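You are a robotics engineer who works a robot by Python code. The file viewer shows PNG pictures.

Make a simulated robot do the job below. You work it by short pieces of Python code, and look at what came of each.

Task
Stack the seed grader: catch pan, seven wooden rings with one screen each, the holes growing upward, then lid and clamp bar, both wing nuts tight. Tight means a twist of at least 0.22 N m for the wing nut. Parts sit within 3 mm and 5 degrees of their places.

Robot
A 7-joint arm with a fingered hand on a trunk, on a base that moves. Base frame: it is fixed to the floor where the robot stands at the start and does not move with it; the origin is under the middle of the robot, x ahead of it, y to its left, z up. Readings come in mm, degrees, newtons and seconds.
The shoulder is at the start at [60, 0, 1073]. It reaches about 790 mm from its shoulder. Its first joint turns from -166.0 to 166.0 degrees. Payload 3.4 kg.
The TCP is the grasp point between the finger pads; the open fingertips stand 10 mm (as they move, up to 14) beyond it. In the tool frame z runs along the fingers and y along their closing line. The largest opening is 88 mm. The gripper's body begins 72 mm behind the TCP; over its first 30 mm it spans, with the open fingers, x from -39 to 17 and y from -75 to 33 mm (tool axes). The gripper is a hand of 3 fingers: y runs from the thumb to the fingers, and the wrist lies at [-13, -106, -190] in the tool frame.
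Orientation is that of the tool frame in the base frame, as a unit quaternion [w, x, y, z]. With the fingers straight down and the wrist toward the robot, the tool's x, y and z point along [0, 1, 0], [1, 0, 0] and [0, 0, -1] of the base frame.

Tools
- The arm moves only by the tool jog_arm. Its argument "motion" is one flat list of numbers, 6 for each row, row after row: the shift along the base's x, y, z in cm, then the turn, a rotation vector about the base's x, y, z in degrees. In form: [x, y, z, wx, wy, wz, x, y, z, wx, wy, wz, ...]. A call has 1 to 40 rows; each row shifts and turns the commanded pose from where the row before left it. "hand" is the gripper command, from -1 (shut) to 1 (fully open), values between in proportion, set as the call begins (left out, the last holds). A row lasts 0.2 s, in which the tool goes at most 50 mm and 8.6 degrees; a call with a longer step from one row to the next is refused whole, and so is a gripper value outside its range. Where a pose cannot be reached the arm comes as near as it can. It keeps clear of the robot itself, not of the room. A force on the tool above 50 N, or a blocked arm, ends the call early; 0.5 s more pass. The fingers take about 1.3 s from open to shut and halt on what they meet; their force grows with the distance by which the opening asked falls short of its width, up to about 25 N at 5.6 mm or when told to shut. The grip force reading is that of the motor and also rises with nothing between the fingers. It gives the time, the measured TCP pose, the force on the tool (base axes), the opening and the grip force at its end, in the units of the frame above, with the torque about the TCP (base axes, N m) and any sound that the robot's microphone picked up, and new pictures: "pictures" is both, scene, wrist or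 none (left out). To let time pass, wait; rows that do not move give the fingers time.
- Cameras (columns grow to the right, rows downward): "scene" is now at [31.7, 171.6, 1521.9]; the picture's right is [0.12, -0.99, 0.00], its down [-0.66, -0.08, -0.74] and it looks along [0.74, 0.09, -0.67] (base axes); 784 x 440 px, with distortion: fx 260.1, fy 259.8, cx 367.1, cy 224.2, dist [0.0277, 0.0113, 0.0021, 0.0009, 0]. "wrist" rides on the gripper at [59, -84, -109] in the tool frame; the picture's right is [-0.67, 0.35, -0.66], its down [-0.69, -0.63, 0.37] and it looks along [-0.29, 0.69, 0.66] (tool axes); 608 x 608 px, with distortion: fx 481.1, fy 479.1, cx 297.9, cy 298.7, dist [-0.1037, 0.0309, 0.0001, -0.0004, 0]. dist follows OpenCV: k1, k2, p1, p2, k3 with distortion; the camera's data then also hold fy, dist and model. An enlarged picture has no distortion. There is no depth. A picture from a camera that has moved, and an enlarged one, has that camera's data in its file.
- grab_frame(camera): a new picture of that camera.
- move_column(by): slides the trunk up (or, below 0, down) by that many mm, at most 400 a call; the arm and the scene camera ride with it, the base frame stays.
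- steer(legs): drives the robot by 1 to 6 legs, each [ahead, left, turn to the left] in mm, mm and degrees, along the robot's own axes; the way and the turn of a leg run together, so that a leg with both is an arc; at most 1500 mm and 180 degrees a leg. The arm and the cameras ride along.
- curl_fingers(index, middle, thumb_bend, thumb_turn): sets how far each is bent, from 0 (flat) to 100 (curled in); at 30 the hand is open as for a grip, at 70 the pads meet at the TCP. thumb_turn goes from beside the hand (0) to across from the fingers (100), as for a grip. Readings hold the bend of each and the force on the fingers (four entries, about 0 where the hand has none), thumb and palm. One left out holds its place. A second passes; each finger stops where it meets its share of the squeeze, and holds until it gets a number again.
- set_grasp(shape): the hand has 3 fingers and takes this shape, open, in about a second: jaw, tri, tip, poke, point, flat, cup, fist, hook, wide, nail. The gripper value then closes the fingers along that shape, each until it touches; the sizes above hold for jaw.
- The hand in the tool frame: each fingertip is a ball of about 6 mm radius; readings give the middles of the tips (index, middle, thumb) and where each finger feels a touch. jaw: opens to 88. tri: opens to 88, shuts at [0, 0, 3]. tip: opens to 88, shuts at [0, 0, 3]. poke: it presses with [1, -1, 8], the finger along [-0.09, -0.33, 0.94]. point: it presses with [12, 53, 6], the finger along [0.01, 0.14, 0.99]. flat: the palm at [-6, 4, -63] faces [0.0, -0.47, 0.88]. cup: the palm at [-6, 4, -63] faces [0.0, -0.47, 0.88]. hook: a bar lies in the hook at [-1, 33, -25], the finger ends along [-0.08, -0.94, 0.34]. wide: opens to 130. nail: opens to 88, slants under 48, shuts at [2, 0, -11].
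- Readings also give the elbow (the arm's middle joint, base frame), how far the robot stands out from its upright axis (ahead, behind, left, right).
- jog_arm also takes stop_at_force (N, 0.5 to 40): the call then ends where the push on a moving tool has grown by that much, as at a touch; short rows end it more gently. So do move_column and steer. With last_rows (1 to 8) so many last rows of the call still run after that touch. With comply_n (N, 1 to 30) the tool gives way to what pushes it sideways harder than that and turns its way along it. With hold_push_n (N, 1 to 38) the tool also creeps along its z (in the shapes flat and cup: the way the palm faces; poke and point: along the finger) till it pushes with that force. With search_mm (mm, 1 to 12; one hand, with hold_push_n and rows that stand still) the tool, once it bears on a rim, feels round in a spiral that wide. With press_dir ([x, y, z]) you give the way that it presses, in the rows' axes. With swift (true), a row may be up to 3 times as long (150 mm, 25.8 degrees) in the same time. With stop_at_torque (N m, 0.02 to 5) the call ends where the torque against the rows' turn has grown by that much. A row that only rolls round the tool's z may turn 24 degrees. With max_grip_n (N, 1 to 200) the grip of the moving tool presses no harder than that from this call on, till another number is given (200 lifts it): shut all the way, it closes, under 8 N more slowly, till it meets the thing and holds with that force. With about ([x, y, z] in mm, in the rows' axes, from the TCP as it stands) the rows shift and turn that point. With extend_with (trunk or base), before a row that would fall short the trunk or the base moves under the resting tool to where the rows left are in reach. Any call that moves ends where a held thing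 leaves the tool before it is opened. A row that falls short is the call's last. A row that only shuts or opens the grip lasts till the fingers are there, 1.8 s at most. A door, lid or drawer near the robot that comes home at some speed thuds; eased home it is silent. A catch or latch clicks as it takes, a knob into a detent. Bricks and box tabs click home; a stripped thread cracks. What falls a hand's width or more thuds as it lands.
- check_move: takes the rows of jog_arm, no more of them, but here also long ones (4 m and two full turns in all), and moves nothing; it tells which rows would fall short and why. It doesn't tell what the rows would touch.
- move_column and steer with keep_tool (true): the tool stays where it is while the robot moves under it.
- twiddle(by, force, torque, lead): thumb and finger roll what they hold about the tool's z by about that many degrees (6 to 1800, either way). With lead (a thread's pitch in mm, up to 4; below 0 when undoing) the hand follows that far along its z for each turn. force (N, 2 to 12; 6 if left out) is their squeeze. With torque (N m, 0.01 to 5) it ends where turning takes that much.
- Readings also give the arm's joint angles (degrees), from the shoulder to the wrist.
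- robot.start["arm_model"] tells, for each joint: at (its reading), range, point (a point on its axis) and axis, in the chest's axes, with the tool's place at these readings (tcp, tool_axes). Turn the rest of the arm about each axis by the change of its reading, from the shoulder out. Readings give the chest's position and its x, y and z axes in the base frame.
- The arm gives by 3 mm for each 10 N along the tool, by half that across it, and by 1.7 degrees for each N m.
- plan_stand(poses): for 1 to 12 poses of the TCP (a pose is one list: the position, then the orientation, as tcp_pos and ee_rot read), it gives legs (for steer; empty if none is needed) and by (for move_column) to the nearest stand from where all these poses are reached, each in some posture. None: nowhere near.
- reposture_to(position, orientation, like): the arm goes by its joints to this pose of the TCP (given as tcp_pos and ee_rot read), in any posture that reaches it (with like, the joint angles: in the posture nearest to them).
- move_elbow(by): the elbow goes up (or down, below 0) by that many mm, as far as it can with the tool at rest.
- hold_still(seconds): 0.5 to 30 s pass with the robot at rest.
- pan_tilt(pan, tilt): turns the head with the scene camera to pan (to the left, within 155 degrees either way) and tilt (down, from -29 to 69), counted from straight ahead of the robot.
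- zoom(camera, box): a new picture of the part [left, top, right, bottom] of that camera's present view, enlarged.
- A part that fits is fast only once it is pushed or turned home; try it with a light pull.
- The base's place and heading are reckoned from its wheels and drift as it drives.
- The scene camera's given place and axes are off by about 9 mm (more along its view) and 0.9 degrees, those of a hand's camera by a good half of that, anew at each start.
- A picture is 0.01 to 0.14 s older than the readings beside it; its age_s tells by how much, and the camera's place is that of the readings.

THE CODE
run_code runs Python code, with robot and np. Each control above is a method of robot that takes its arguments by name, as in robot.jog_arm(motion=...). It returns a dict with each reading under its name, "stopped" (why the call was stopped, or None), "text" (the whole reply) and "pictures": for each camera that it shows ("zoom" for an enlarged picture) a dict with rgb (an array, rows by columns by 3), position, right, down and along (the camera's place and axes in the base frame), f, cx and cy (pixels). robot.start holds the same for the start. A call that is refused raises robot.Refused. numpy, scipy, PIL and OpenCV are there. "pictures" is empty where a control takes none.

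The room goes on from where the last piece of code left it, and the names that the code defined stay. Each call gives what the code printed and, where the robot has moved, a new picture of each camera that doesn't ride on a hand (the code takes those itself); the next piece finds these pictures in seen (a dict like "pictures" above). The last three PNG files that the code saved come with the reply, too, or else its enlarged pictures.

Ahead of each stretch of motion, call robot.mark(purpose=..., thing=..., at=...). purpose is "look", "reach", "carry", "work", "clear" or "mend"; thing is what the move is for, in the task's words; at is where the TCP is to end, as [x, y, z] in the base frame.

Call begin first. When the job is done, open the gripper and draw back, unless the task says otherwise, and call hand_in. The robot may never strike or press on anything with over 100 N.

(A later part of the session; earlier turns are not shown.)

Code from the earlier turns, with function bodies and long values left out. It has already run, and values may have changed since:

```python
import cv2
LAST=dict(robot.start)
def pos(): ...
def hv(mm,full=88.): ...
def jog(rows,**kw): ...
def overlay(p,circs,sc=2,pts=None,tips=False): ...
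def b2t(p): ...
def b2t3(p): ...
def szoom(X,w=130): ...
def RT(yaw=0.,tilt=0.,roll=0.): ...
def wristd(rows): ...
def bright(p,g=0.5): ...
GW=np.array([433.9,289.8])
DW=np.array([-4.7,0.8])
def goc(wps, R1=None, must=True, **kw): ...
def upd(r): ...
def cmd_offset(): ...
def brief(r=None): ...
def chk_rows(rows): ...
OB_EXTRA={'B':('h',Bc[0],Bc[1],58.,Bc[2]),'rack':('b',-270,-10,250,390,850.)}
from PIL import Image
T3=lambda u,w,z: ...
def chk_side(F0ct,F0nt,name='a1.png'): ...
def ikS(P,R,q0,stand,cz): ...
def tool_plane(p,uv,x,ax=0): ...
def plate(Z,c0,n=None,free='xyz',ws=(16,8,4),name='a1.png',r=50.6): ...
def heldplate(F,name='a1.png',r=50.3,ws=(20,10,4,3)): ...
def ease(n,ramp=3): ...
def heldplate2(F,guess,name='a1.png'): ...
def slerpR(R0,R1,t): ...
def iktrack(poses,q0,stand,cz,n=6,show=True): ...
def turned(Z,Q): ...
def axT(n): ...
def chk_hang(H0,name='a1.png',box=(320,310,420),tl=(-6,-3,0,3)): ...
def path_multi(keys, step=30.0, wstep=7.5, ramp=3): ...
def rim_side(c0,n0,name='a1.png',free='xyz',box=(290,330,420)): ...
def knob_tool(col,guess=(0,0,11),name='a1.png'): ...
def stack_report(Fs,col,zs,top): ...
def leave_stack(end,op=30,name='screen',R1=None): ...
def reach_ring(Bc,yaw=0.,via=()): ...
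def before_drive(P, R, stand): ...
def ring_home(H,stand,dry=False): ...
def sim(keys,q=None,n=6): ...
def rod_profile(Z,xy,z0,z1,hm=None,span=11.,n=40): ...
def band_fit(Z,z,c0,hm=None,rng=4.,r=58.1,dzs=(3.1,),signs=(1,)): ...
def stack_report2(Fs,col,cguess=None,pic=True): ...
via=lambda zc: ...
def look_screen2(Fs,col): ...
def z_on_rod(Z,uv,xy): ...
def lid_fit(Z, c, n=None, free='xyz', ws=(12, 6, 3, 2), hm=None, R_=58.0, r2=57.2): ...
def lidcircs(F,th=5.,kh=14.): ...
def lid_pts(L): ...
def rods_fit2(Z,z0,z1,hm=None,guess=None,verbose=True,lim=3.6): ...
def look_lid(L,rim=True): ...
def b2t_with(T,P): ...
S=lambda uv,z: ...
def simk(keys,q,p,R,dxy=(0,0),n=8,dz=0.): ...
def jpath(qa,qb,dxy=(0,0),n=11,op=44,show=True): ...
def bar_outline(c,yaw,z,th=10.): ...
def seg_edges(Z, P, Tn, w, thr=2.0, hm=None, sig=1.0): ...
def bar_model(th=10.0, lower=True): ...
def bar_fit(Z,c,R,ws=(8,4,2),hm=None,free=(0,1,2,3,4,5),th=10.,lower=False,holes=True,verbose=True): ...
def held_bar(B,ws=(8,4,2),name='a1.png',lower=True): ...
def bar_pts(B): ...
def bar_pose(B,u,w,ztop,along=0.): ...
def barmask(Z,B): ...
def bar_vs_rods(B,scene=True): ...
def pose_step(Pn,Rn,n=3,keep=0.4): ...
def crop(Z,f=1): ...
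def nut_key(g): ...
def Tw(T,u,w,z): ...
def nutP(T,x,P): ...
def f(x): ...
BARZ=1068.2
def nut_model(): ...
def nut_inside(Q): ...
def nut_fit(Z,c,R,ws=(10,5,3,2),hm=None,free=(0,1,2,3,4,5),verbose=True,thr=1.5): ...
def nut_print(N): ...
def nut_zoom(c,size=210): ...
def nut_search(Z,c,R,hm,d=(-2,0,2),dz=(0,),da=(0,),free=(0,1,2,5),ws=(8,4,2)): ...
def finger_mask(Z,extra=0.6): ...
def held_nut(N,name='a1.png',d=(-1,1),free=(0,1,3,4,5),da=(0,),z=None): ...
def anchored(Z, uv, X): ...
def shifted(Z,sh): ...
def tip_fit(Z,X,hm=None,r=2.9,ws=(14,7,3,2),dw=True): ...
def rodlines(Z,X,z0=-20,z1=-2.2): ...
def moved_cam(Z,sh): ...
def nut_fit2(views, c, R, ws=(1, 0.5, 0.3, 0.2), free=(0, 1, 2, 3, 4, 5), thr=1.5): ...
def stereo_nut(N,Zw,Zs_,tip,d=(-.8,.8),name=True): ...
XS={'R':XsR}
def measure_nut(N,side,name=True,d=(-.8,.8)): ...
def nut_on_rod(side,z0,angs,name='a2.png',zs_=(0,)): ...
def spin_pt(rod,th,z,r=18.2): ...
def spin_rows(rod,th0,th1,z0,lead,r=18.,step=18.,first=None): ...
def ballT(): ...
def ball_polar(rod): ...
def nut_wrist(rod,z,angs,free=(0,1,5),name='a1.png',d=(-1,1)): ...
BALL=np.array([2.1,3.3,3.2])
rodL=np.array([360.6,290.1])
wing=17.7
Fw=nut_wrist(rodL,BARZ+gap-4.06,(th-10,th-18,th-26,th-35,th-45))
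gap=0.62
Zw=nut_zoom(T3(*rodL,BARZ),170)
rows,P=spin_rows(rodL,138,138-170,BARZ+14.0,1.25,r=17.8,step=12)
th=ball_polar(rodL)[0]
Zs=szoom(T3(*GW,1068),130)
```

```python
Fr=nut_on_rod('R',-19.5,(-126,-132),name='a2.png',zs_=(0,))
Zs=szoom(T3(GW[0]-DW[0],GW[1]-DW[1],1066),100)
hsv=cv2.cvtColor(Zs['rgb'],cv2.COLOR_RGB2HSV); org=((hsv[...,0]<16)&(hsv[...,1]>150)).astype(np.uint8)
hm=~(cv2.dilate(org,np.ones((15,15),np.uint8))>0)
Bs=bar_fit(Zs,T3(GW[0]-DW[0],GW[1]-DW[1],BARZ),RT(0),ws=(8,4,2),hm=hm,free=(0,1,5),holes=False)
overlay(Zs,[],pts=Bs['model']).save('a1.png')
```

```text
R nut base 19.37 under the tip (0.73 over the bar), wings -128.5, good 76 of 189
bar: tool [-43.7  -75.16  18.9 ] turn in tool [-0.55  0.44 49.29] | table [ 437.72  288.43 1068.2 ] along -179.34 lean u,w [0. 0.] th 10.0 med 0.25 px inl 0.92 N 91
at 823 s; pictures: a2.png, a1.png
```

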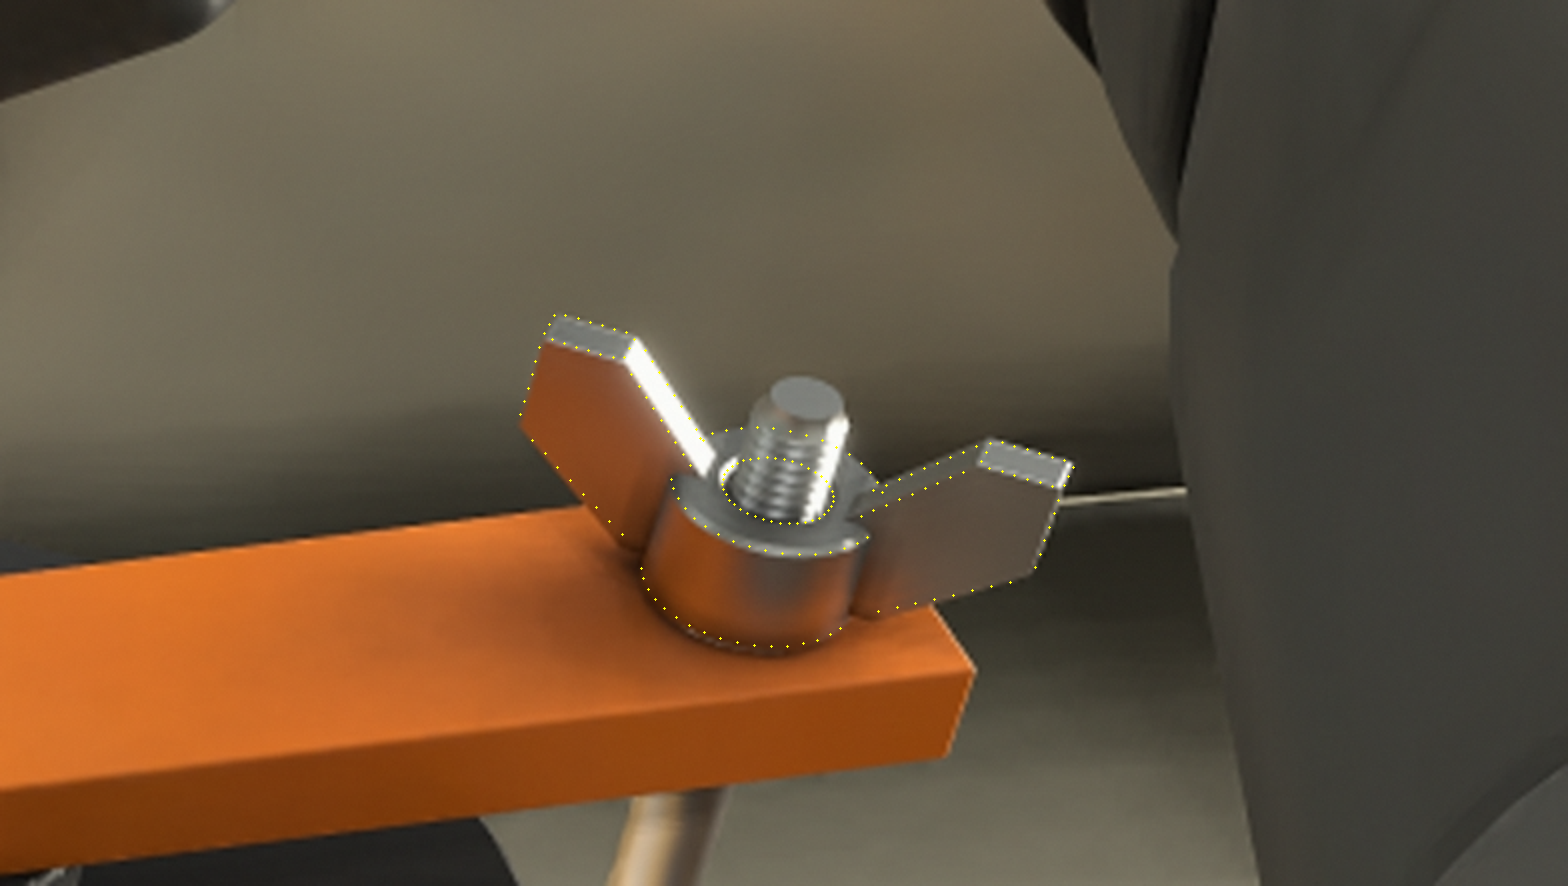

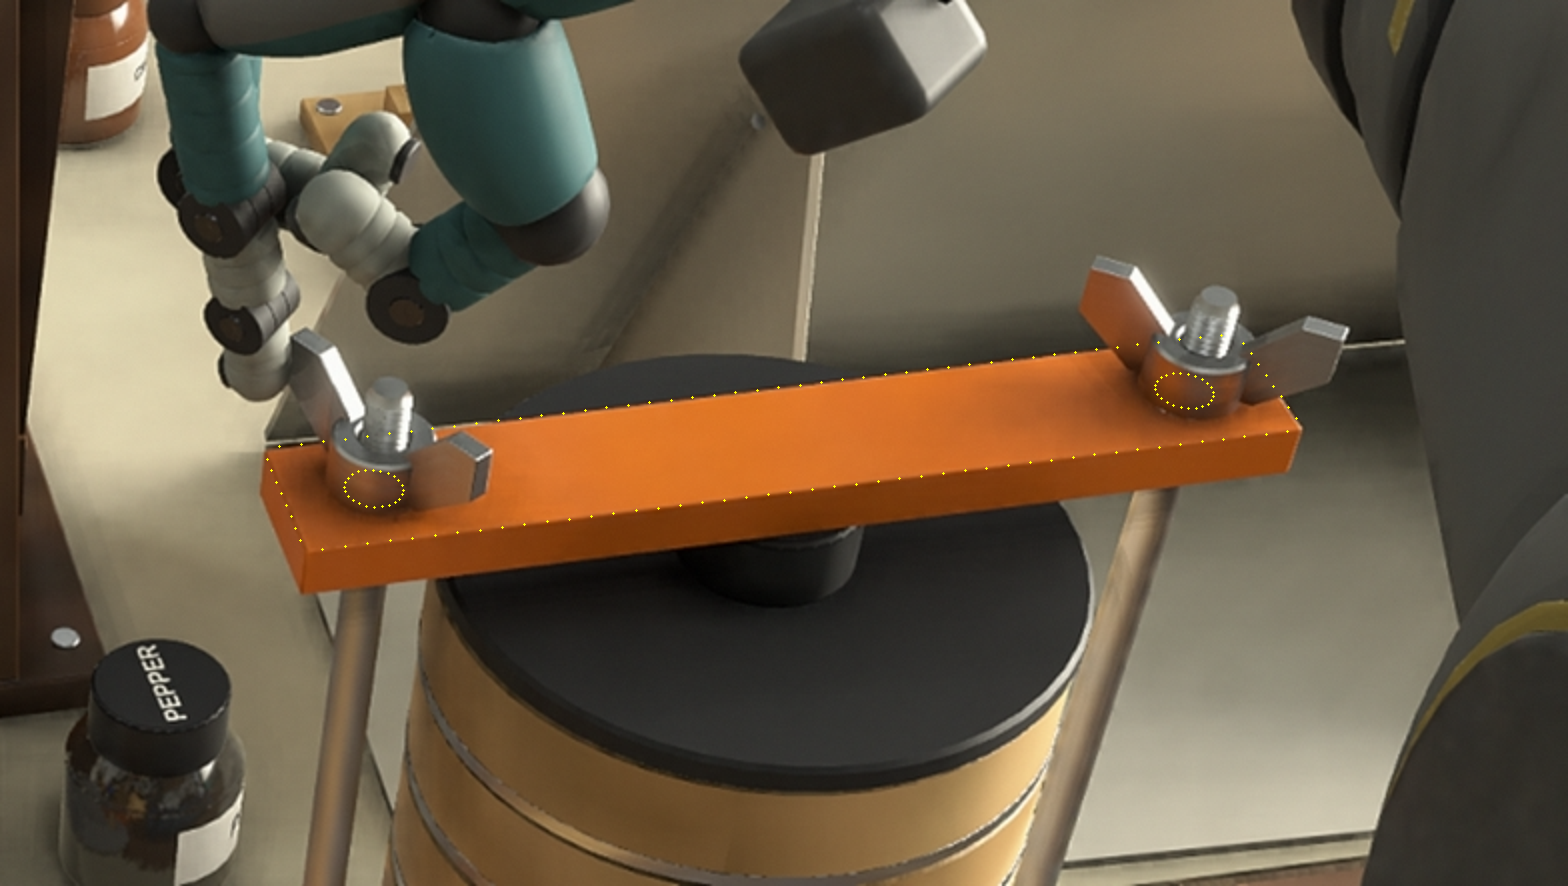

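```python
OB_EXTRA['nutL']=('c',360.6,290.1,22.,1088.)
R1=RT(20); rodR=np.array([508.7,290.3]); p=b2t3(pos()+cmd_offset())
top=spin_pt(rodR,108,1104,17.8)-R1@BALL
robot.mark(purpose='reach',thing='first wing nut',at=[float(x) for x in top])
goc([T3(p[0]-3,p[1],1116),top+[0,0,10],top],R1,blend=[12,10],rot_span=(0.2,0.9),post=1); brief(); print(ball_polar(rodR),LAST['fingertips'])
Fw=nut_wrist(rodR,BARZ+.7,(-128,))
print(LAST["joints allow a turn about the tool's z of"])
```

```text
t 825.7 tcp [ 495.2  282.9 1105.6] cmd-true [-0.3 -0.2  1.4] F [-0.8 -0.4  0.1] open 0.1 grip 0.0 [0.0, 0.1, 0.1] q [34, 25, 5, 72, 29, 60, -59] 
(np.float64(113.7), np.float64(17.0), np.float64(1103.9)) [[1.7, 1.2, 1.7], [-7.3, -3.1, -39.0], [5.1, -2.8, -35.0]]
nut [ 508.1   288.32 1068.9 ] wings -128.8 good 86 | base over the bar 0.87, side miss 0.31
[130.0, -40.0]
at 826 s; pictures: scene, a1.png
```

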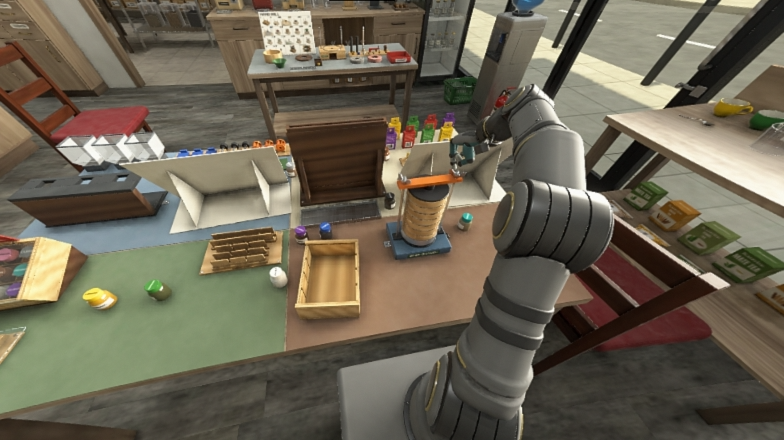

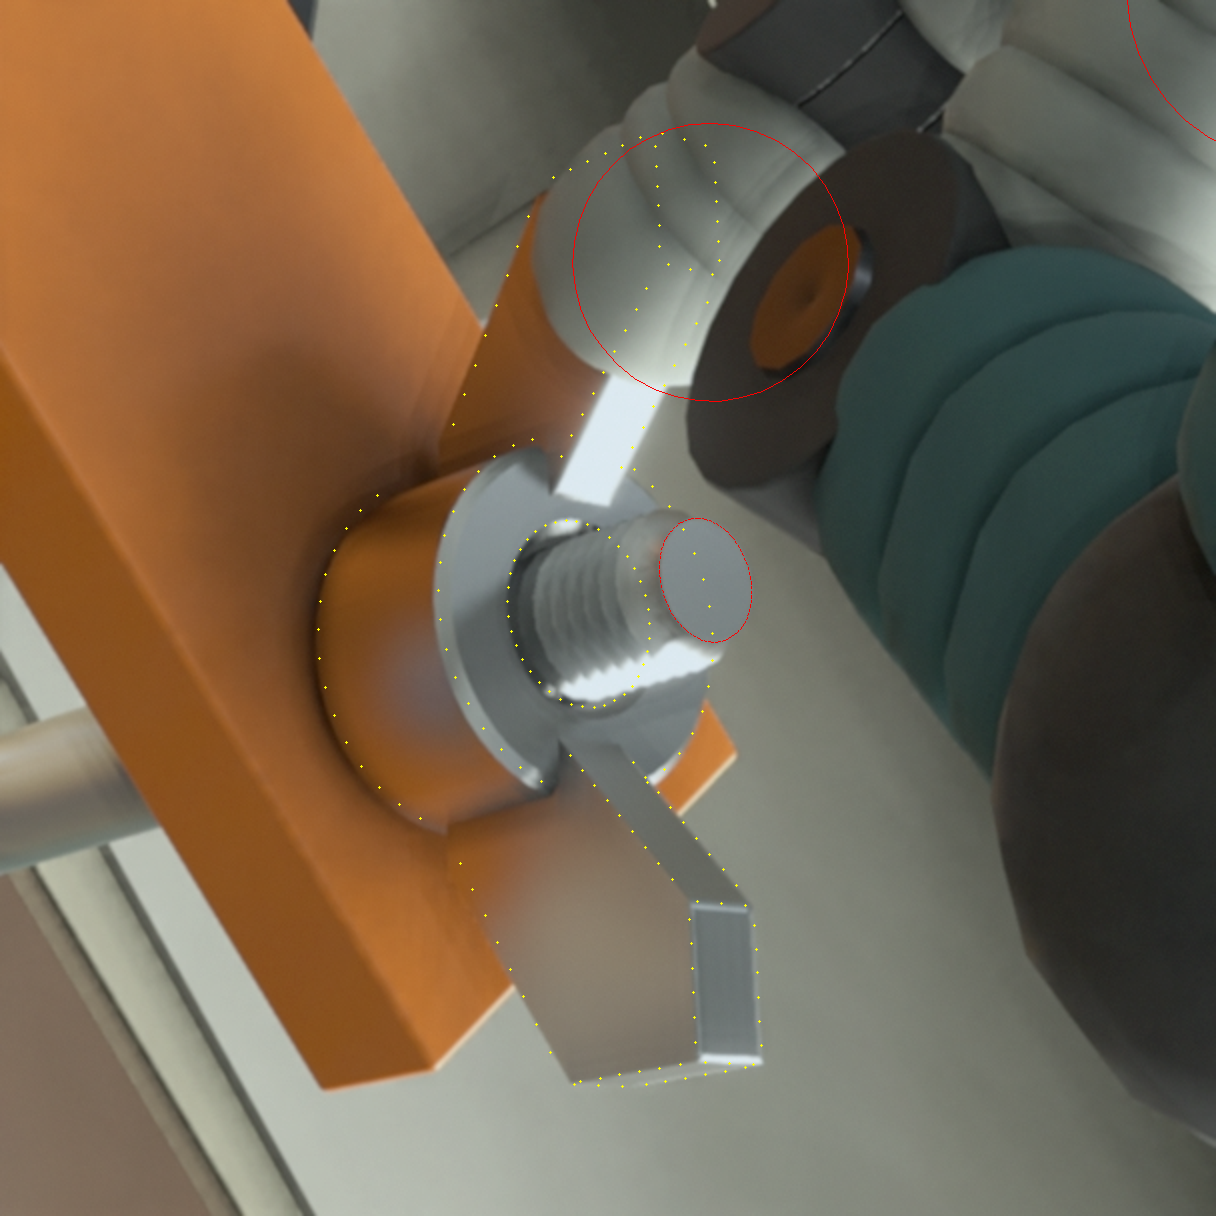

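```python
rodR=np.array([508.3,289.4])
rows,P=spin_rows(rodR,104,-215,BARZ+0.7+13.8,1.25,r=17.6,step=15); print(len(rows))
robot.mark(purpose='work',thing='first wing nut',at=[float(x) for x in P[-1]])
r=jog(rows,stop_at_force=9); brief(); print(ball_polar(rodR),LAST['torque'],LAST['fingertips'],LAST['finger forces'])
th=ball_polar(rodR)[0]
F=nut_on_rod('R',-20.1,(th-10,th-18,th-26,th-35,th-45,th-55),name='a2.png',zs_=(-.4,.3))
Zw=nut_zoom(T3(*rodR,BARZ),170); overlay(bright(Zw,.8),[],tips=True).save('a1.png')
```

```text
27
t 828.8 tcp [ 501.4  304.3 1085.3] cmd-true [0.3 0.8 0.2] F [-2.3 -1.1 -0.2] open 0.1 grip 0.1 [1.4, 0.1, 0.1] q [33, 31, 5, 67, 29, 60, -59] | stopped
   >> touch: [[-2.5, 0.8, 2.2], -, -] / stopped in row 13
(np.float64(31.6), np.float64(17.7), np.float64(1082.1)) [0.0, 0.0, -0.04] [[2.2, 1.0, 3.2], [-7.3, -3.1, -39.0], [5.1, -2.8, -35.0]] [1.4, 0.1, 0.0, 0.0, 0.1, 0.1]
R nut base 19.63 under the tip (0.47 over the bar), wings 13.0, good 81 of 184
at 829 s; pictures: scene, a2.png, a1.png
```

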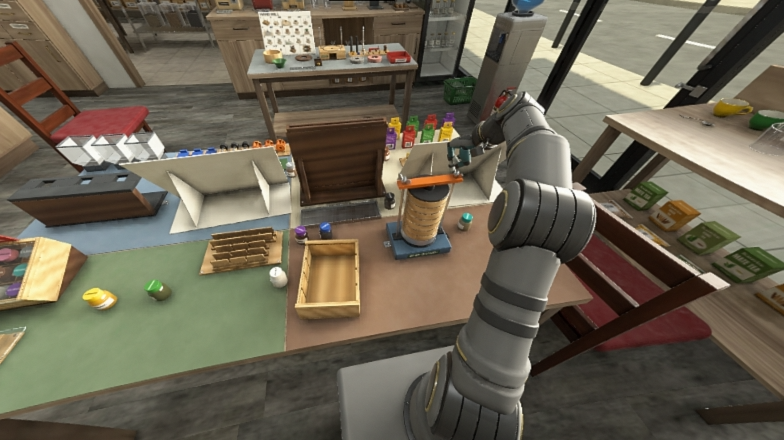

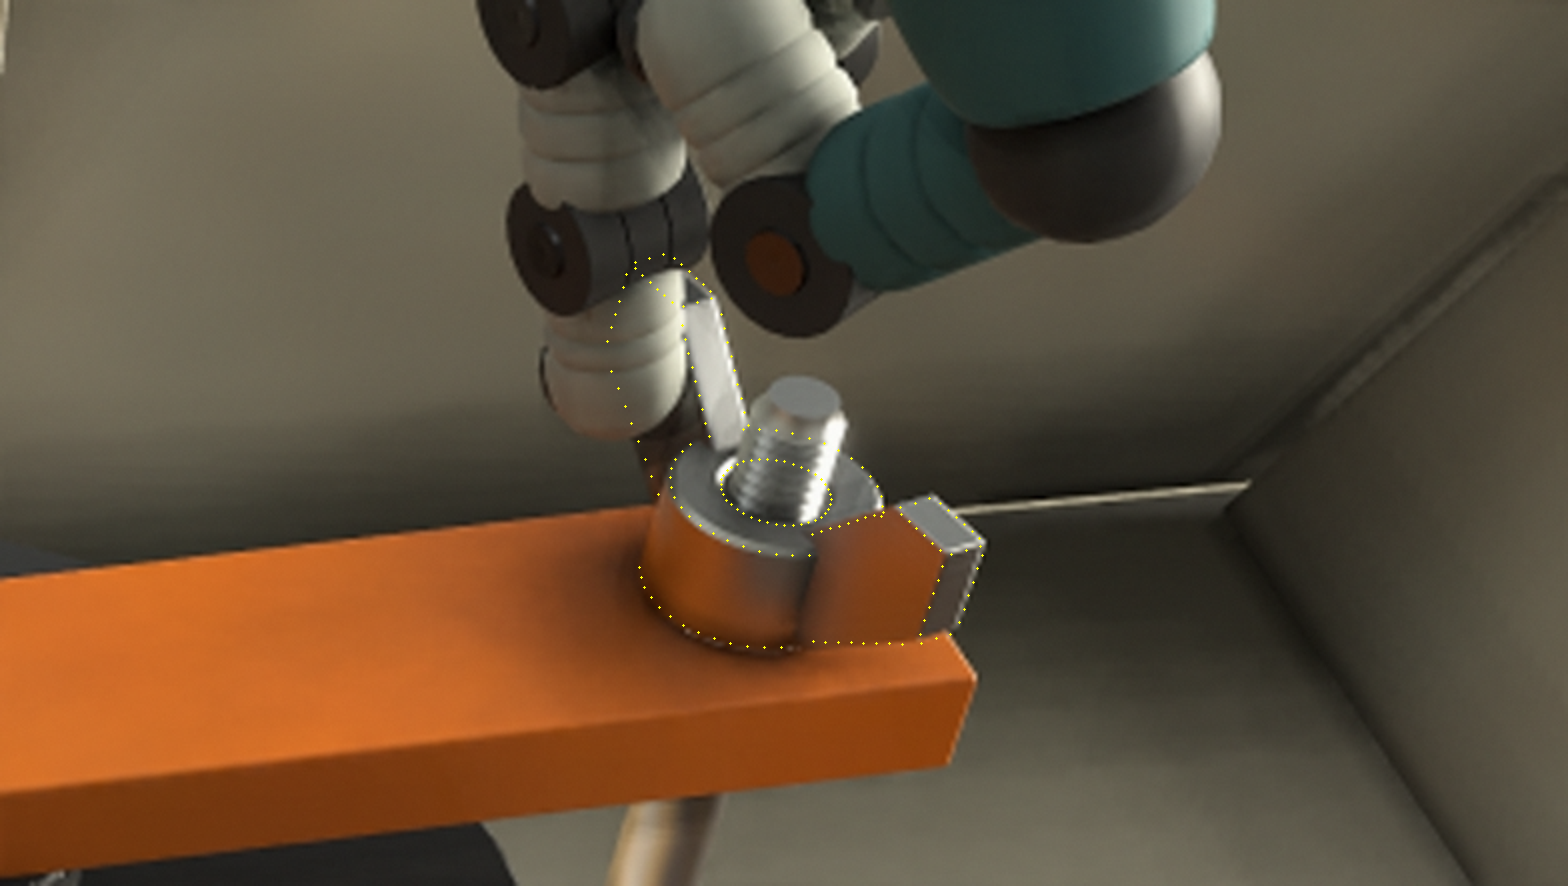

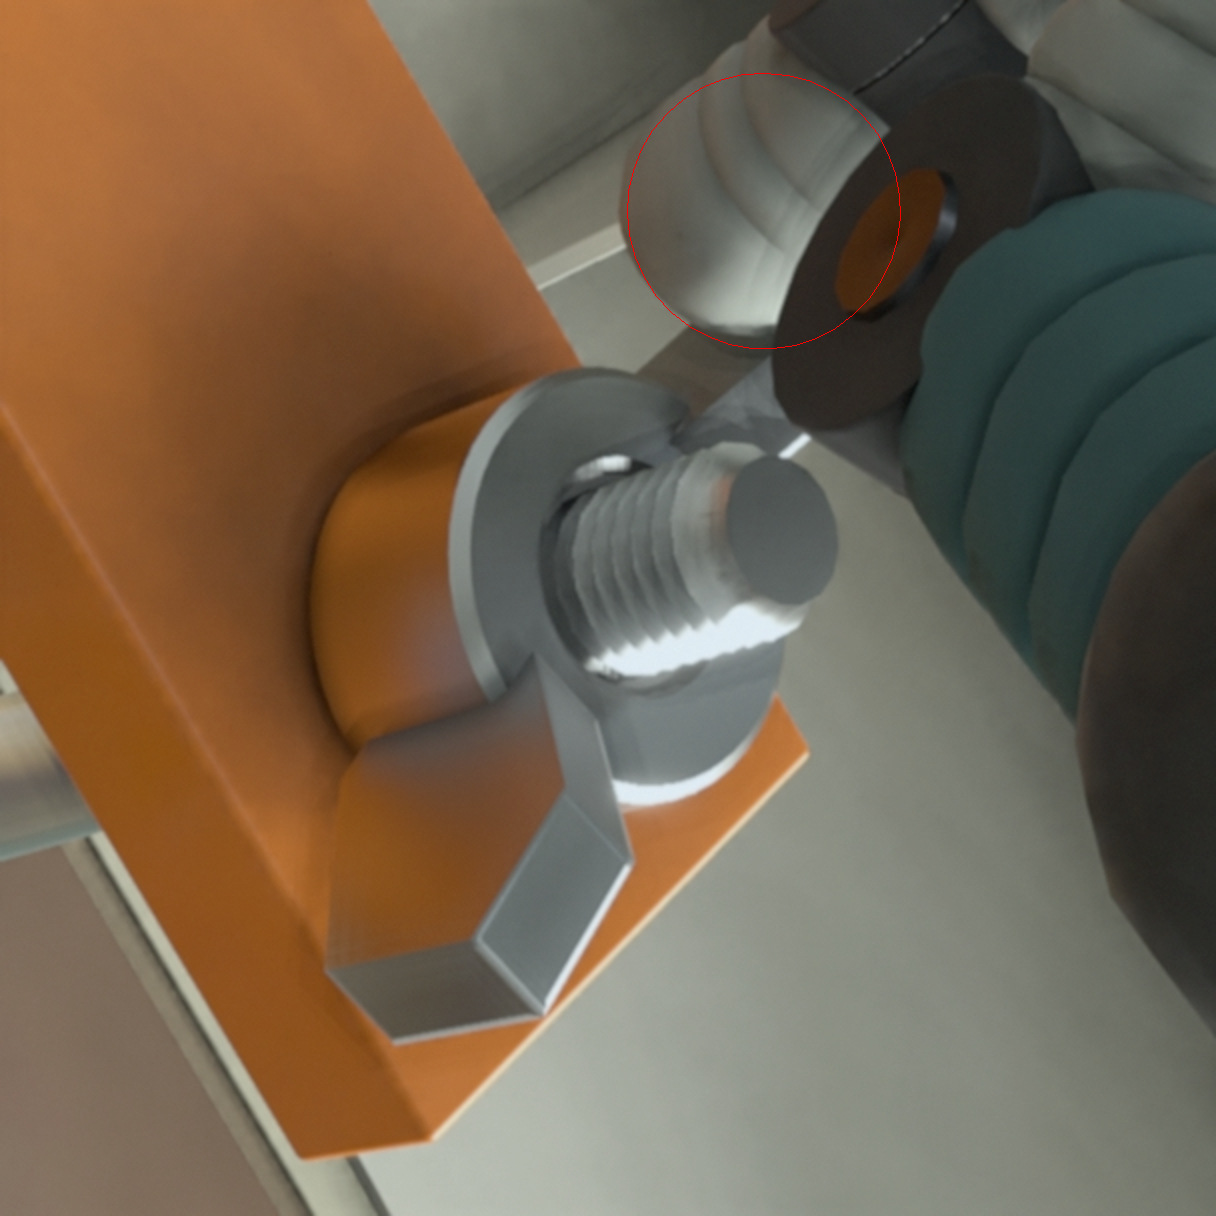

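```python
def rod_torque(rod,z=None):
    Fv=np.array(LAST['contact_force']); T=np.array(LAST['torque']); a=pos()-T3(*rod,pos()[2])
    return float(T[2]+np.cross(a/1000,Fv)[2])
print('now',rod_torque(rodR))
rows,P=spin_rows(rodR,29,-9,BARZ+0.4+13.8,1.25,r=17.6,step=4); print(len(rows))
r=jog(np.r_[rows,np.zeros((2,6))],stop_at_force=11); brief(); print(ball_polar(rodR),LAST['torque'],LAST['fingertips'],LAST['finger forces'],'twist',rod_torque(rodR))
th=ball_polar(rodR)[0]
F=nut_on_rod('R',-19.8,(th-10,th-18,th-26,th-35),name='a2.png',zs_=(-.3,.3))
```

```text
now 0.001945172317177661
11
t 832.0 tcp [ 509.   305.1 1087.4] cmd-true [ 5.3 -0.7 -1.7] F [-10.4   1.1   0.4] open 0.1 grip 0.0 [10.1, 0.0, 0.0] q [34, 33, 5, 64, 29, 61, -60] 
   >> mean force: [-7.47, -6.71, -0.15] / touch: [[-1.6, -0.1, 3.2], -, -]
(np.float64(6.9), np.float64(17.2), np.float64(1084.3)) [0.03, 0.06, -0.01] [[2.1, 2.2, 3.1], [-7.3, -3.1, -39.0], [5.1, -2.8, -35.0]] [10.1, 0.0, 0.1, 0.1, 0.0, 0.0] twist 0.15441796508683678
R nut base 19.65 under the tip (0.45 over the bar), wings -9.9, good 74 of 177
at 832 s; pictures: scene, a2.png
```

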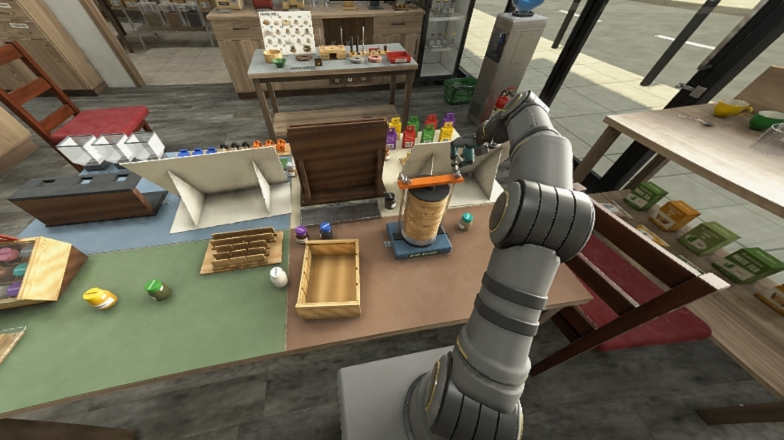

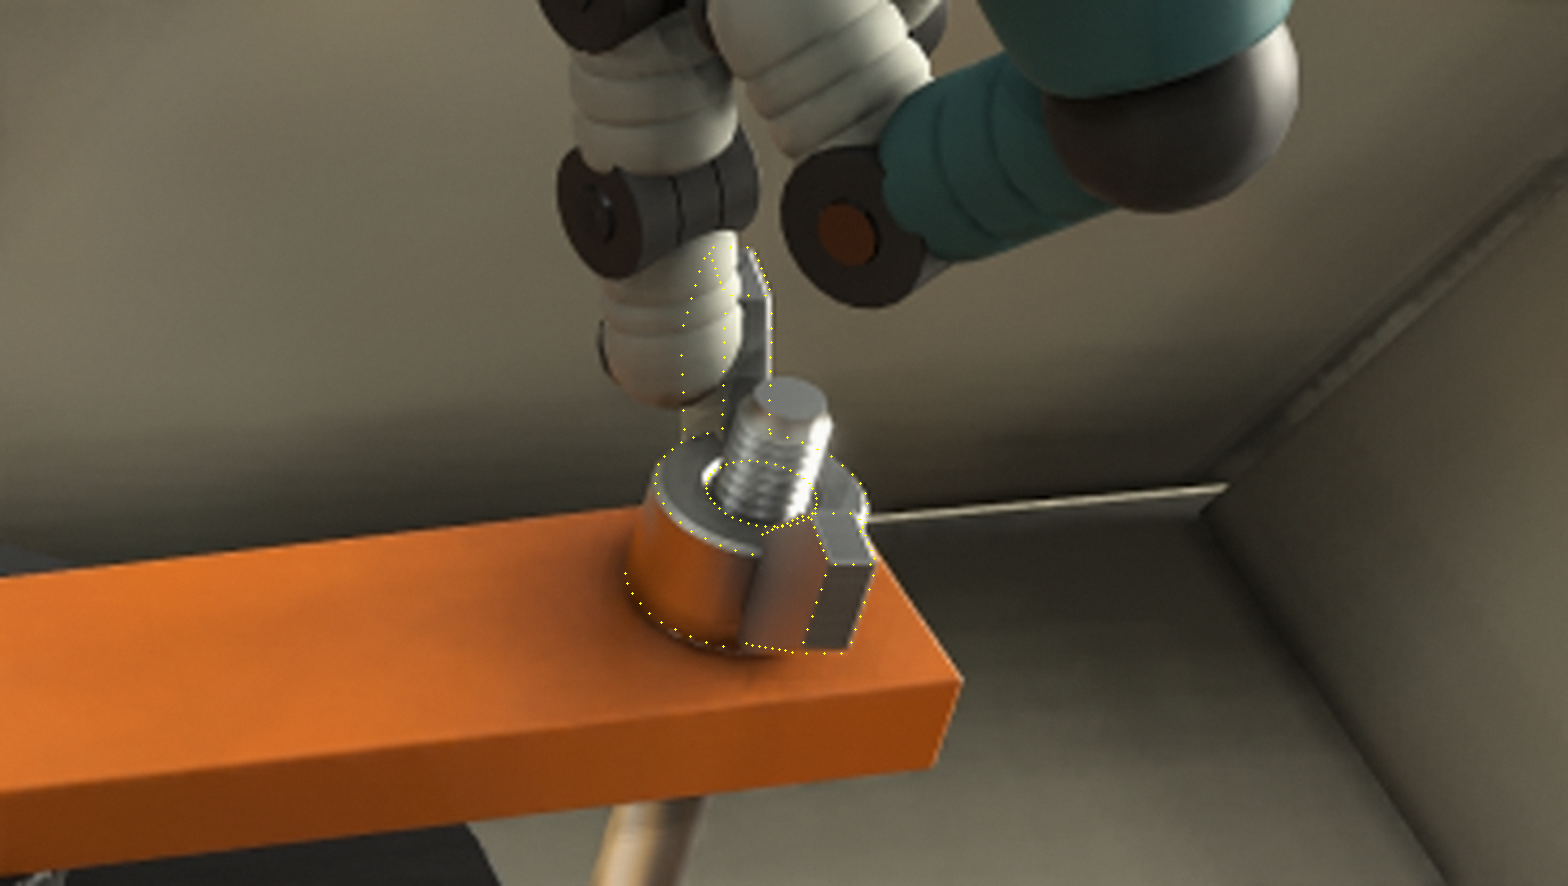

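```python
R1=RT(45); AX=np.array([-3,-0.5,0]); rodR=np.array([508.3,289.6]); top=T3(*rodR,1112)-R1@AX
p=b2t3(pos()+cmd_offset())
robot.mark(purpose='reach',thing='first wing nut',at=[float(x) for x in top-[0,0,33]])
goc([T3(p[0]-10,p[1],p[2]+2),T3(p[0]-11,p[1],1108),top],R1,blend=[3,8],rot_span=(0.55,1),acc=8); brief()
upd(robot.set_grasp(shape='wide')); brief()
Fw=nut_wrist(rodR,BARZ+.4,(-10,-4))
F=nut_on_rod('R',-19.7,(-10,),name='a2.png',zs_=(-.3,.3)); print(LAST["joints allow a turn about the tool's z of"])
```

```text
t 834.9 tcp [ 504.9  288.1 1111.7] cmd-true [ 1.1 -0.3  0.3] F [ 1.6 -0.   0.2] open 0.1 grip 0.0 [0.0, 0.0, 0.0] q [38, 41, 10, 47, 30, 83, -76] 
t 835.8 tcp [ 504.9  288.1 1111.7] cmd-true [ 1.  -0.4  0.2] F [-0.  -0.5 -0.3] open 126.2 grip 0.0 [0.0, 0.2, 0.0] q [38, 41, 10, 47, 30, 83, -76] 
nut [ 507.93  289.79 1068.6 ] wings -9.1 good 110 | base over the bar 0.41, side miss 0.03
R nut base 19.71 under the tip (0.39 over the bar), wings -9.2, good 79 of 177
Traceback (most recent call last):
  File "code382", line 7, in <module>
    F=nut_on_rod('R',-19.7,(-10,),name='a2.png',zs_=(-.3,.3)); print(LAST["joints allow a turn about the tool's z of"])
                                                                     ~~~~^^^^^^^^^^^^^^^^^^^^^^^^^^^^^^^^^^^^^^^^^^^^^
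KeyError: "joints allow a turn about the tool's z of"
at 836 s; pictures: scene, a1.png, a2.png
```

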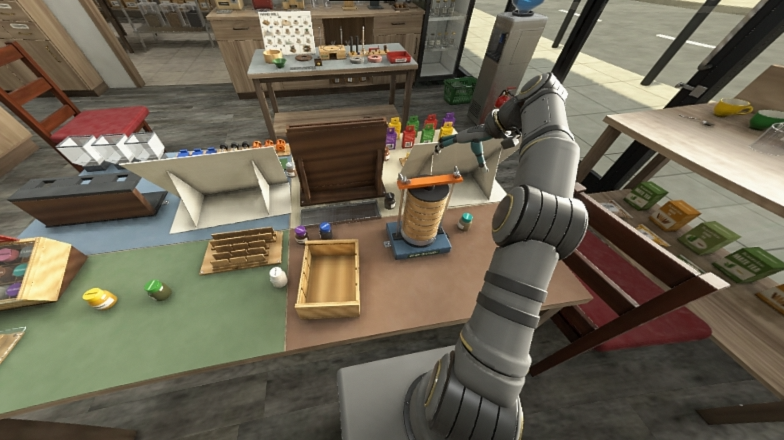

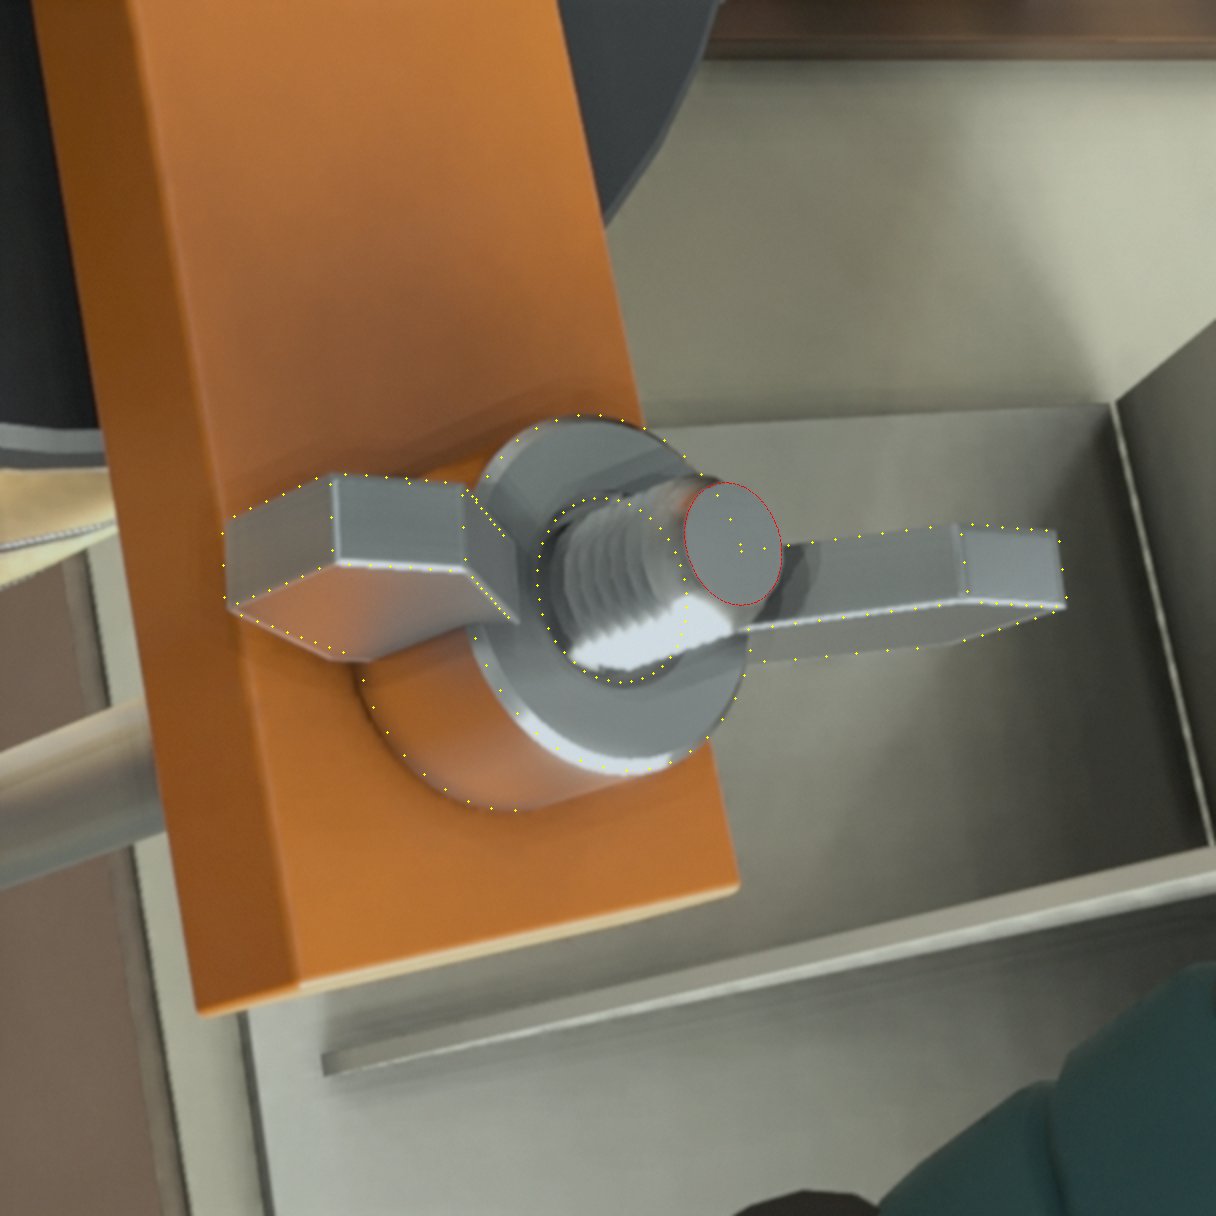

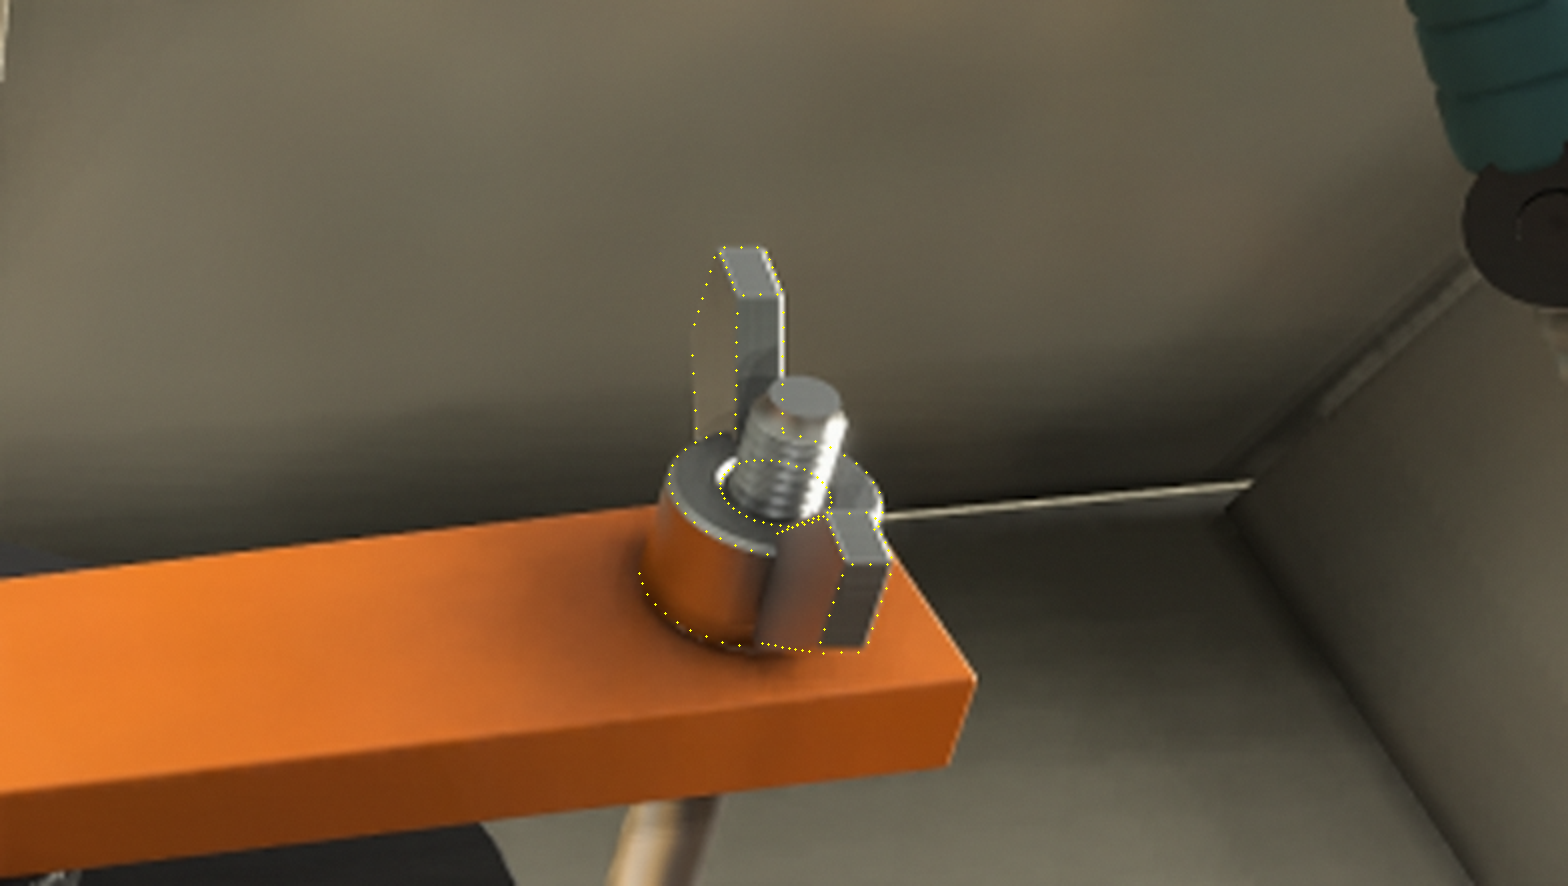

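```python
tg=np.r_[(Fw['c']-R1@AX)[:2],1079.0]; d=tg-pos()-0.5*cmd_offset()
rows=[np.r_[d[0]/30,d[1]/30,-0.3,0,0,0]]*3+[[0,0,-0.4,0,0,0]]*4+[[0,0,(d[2]+25)/40,0,0,0]]*4
r=jog(rows,hand=hv(33,130),stop_at_force=2.5); brief(); print(LAST['fingertips'])
def nut_in_hand(rod,z,angs,name='a1.png',d=(-1.5,0,1.5)):
    c=T3(*rod,z); Zw=nut_zoom(c,200); hm=finger_mask(Zw); best=None
    for t in angs:
      for a in d:
        for b in d:
          try: F=nut_fit2([(Zw,hm)],c+[a,b,0],RT(t-90),free=(0,1,5))
          except Exception: continue
          if best is None or F['score']>best['score']: best=F
    F=best; print('nut',b2t3(F['c']).round(1),'tool',F['tool'].round(1),'wings %.1f'%F['ang'],'good',F['score'])
    if name: overlay(bright(Zw,.8),[],pts=F['models'][0],tips=True).save(name)
    return F
Fh=nut_in_hand(rodR,1068.6,(-9,))
Zs=szoom(XS['R']+[0,0,-5],50); Image.fromarray(Zs['rgb']).save('a2.png')
```

```text
t 838.6 tcp [ 506.1  287.5 1079.5] cmd-true [ 0.   0.3 -0.5] F [-0.7  0.3 -0.1] open 33.8 grip 0.1 [0.0, 0.0, 0.1] q [39, 40, 10, 54, 30, 78, -80] 
[[4.9, 22.5, 2.8], [-8.7, 22.0, 4.0], [0.2, -24.2, 2.2]]
nut [ 508.5  288.3 1068.6] tool [-2.3 -1.2 10.9] wings -9.0 good 85
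at 839 s; pictures: scene, a1.png, a2.png
```

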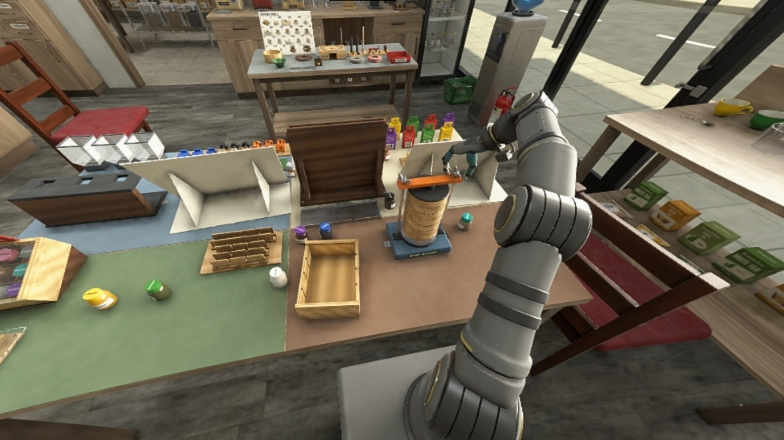

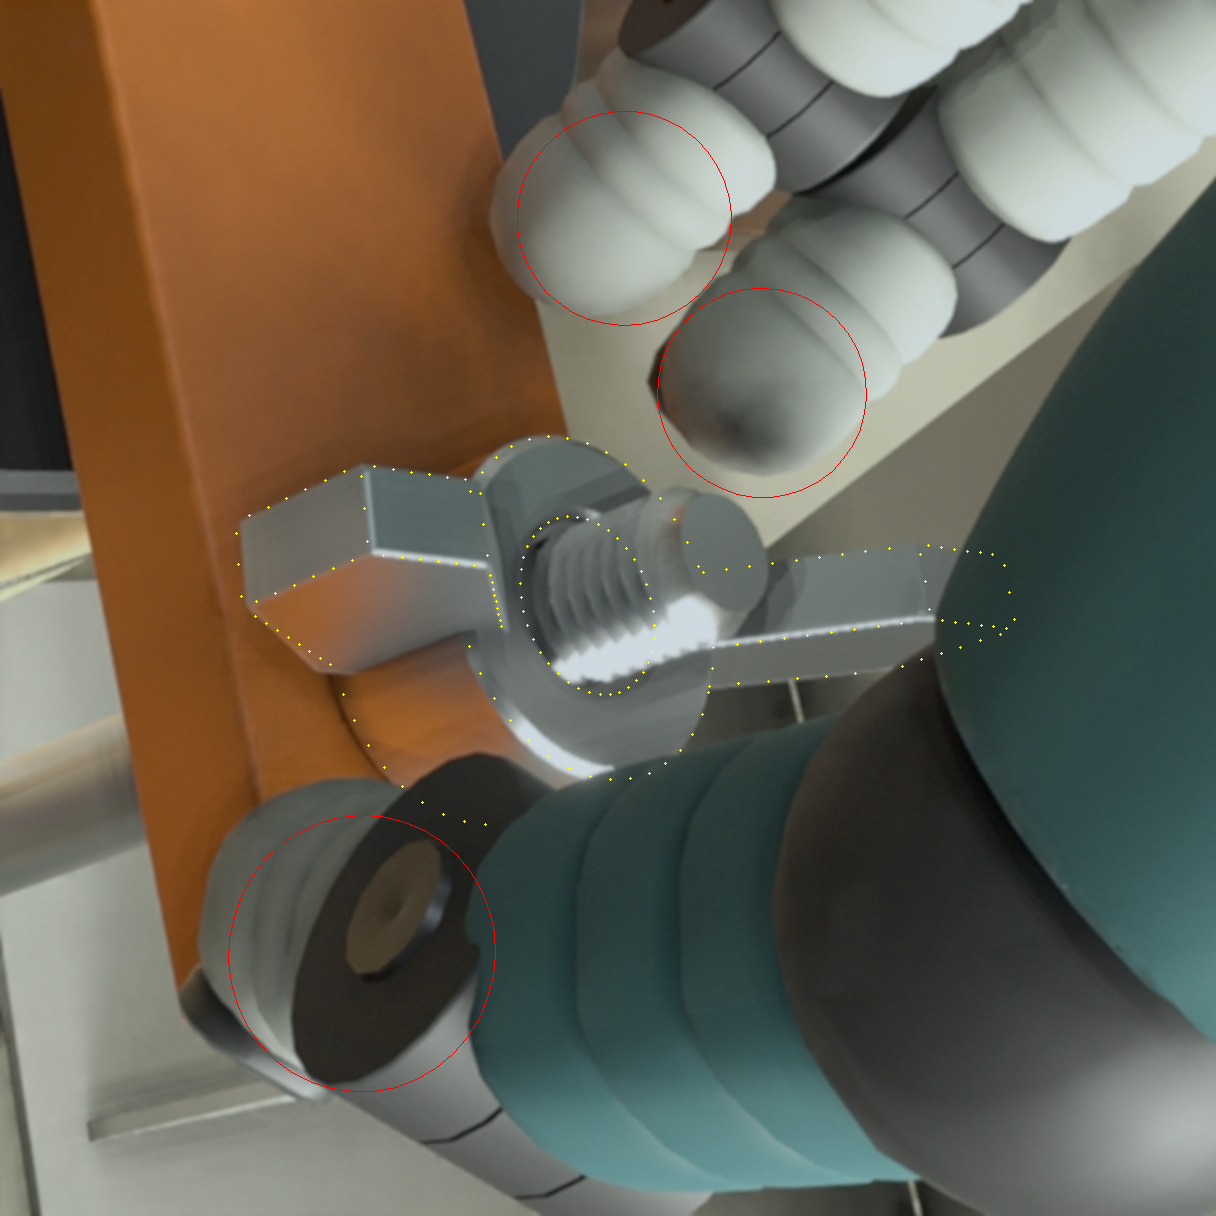

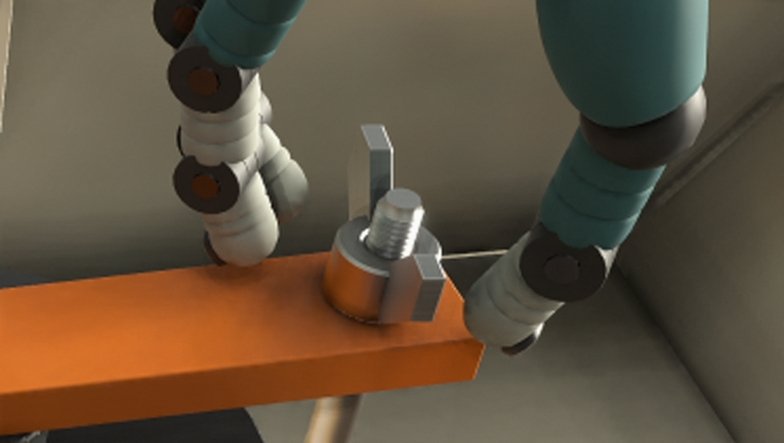

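```python
robot.mark(purpose='work',thing='first wing nut',at=[float(x) for x in pos()])
r=jog([[0]*6]*3,hand=-1,max_grip_n=20); brief(); print(LAST['fingertips'],LAST['torque'],LAST['finger forces'],'twist',rod_torque(b2t(Fh['c'])))
Fh=nut_in_hand(rodR,1068.6,(-9,))
Zs=szoom(XS['R']+[0,0,-5],50); Image.fromarray(Zs['rgb']).save('a2.png')
```

```text
t 840.7 tcp [ 506.4  288.  1079.3] cmd-true [-0.4 -0.2 -0.3] F [-2.  -3.   0.5] open 11.7 grip 19.9 [8.8, 5.5, 13.0] q [39, 40, 10, 54, 30, 78, -80] 
   >> mean force: [-0.35, -0.56, 0.08] / touch: [[2.1, 5.4, 3.0], [-7.8, 8.2, 3.2], [-0.3, -9.2, 1.1]]
[[3.7, 6.9, 2.6], [-9.6, 10.7, 3.9], [1.2, -13.1, 0.9]] [-0.02, 0.02, 0.04] [8.8, 5.5, 0.1, 0.0, 13.0, 0.0] twist 0.04567504130159221
nut [ 505.6  290.4 1068.6] tool [-1.1  2.3 10.7] wings -9.4 good 42
at 841 s; pictures: scene, a1.png, a2.png
```

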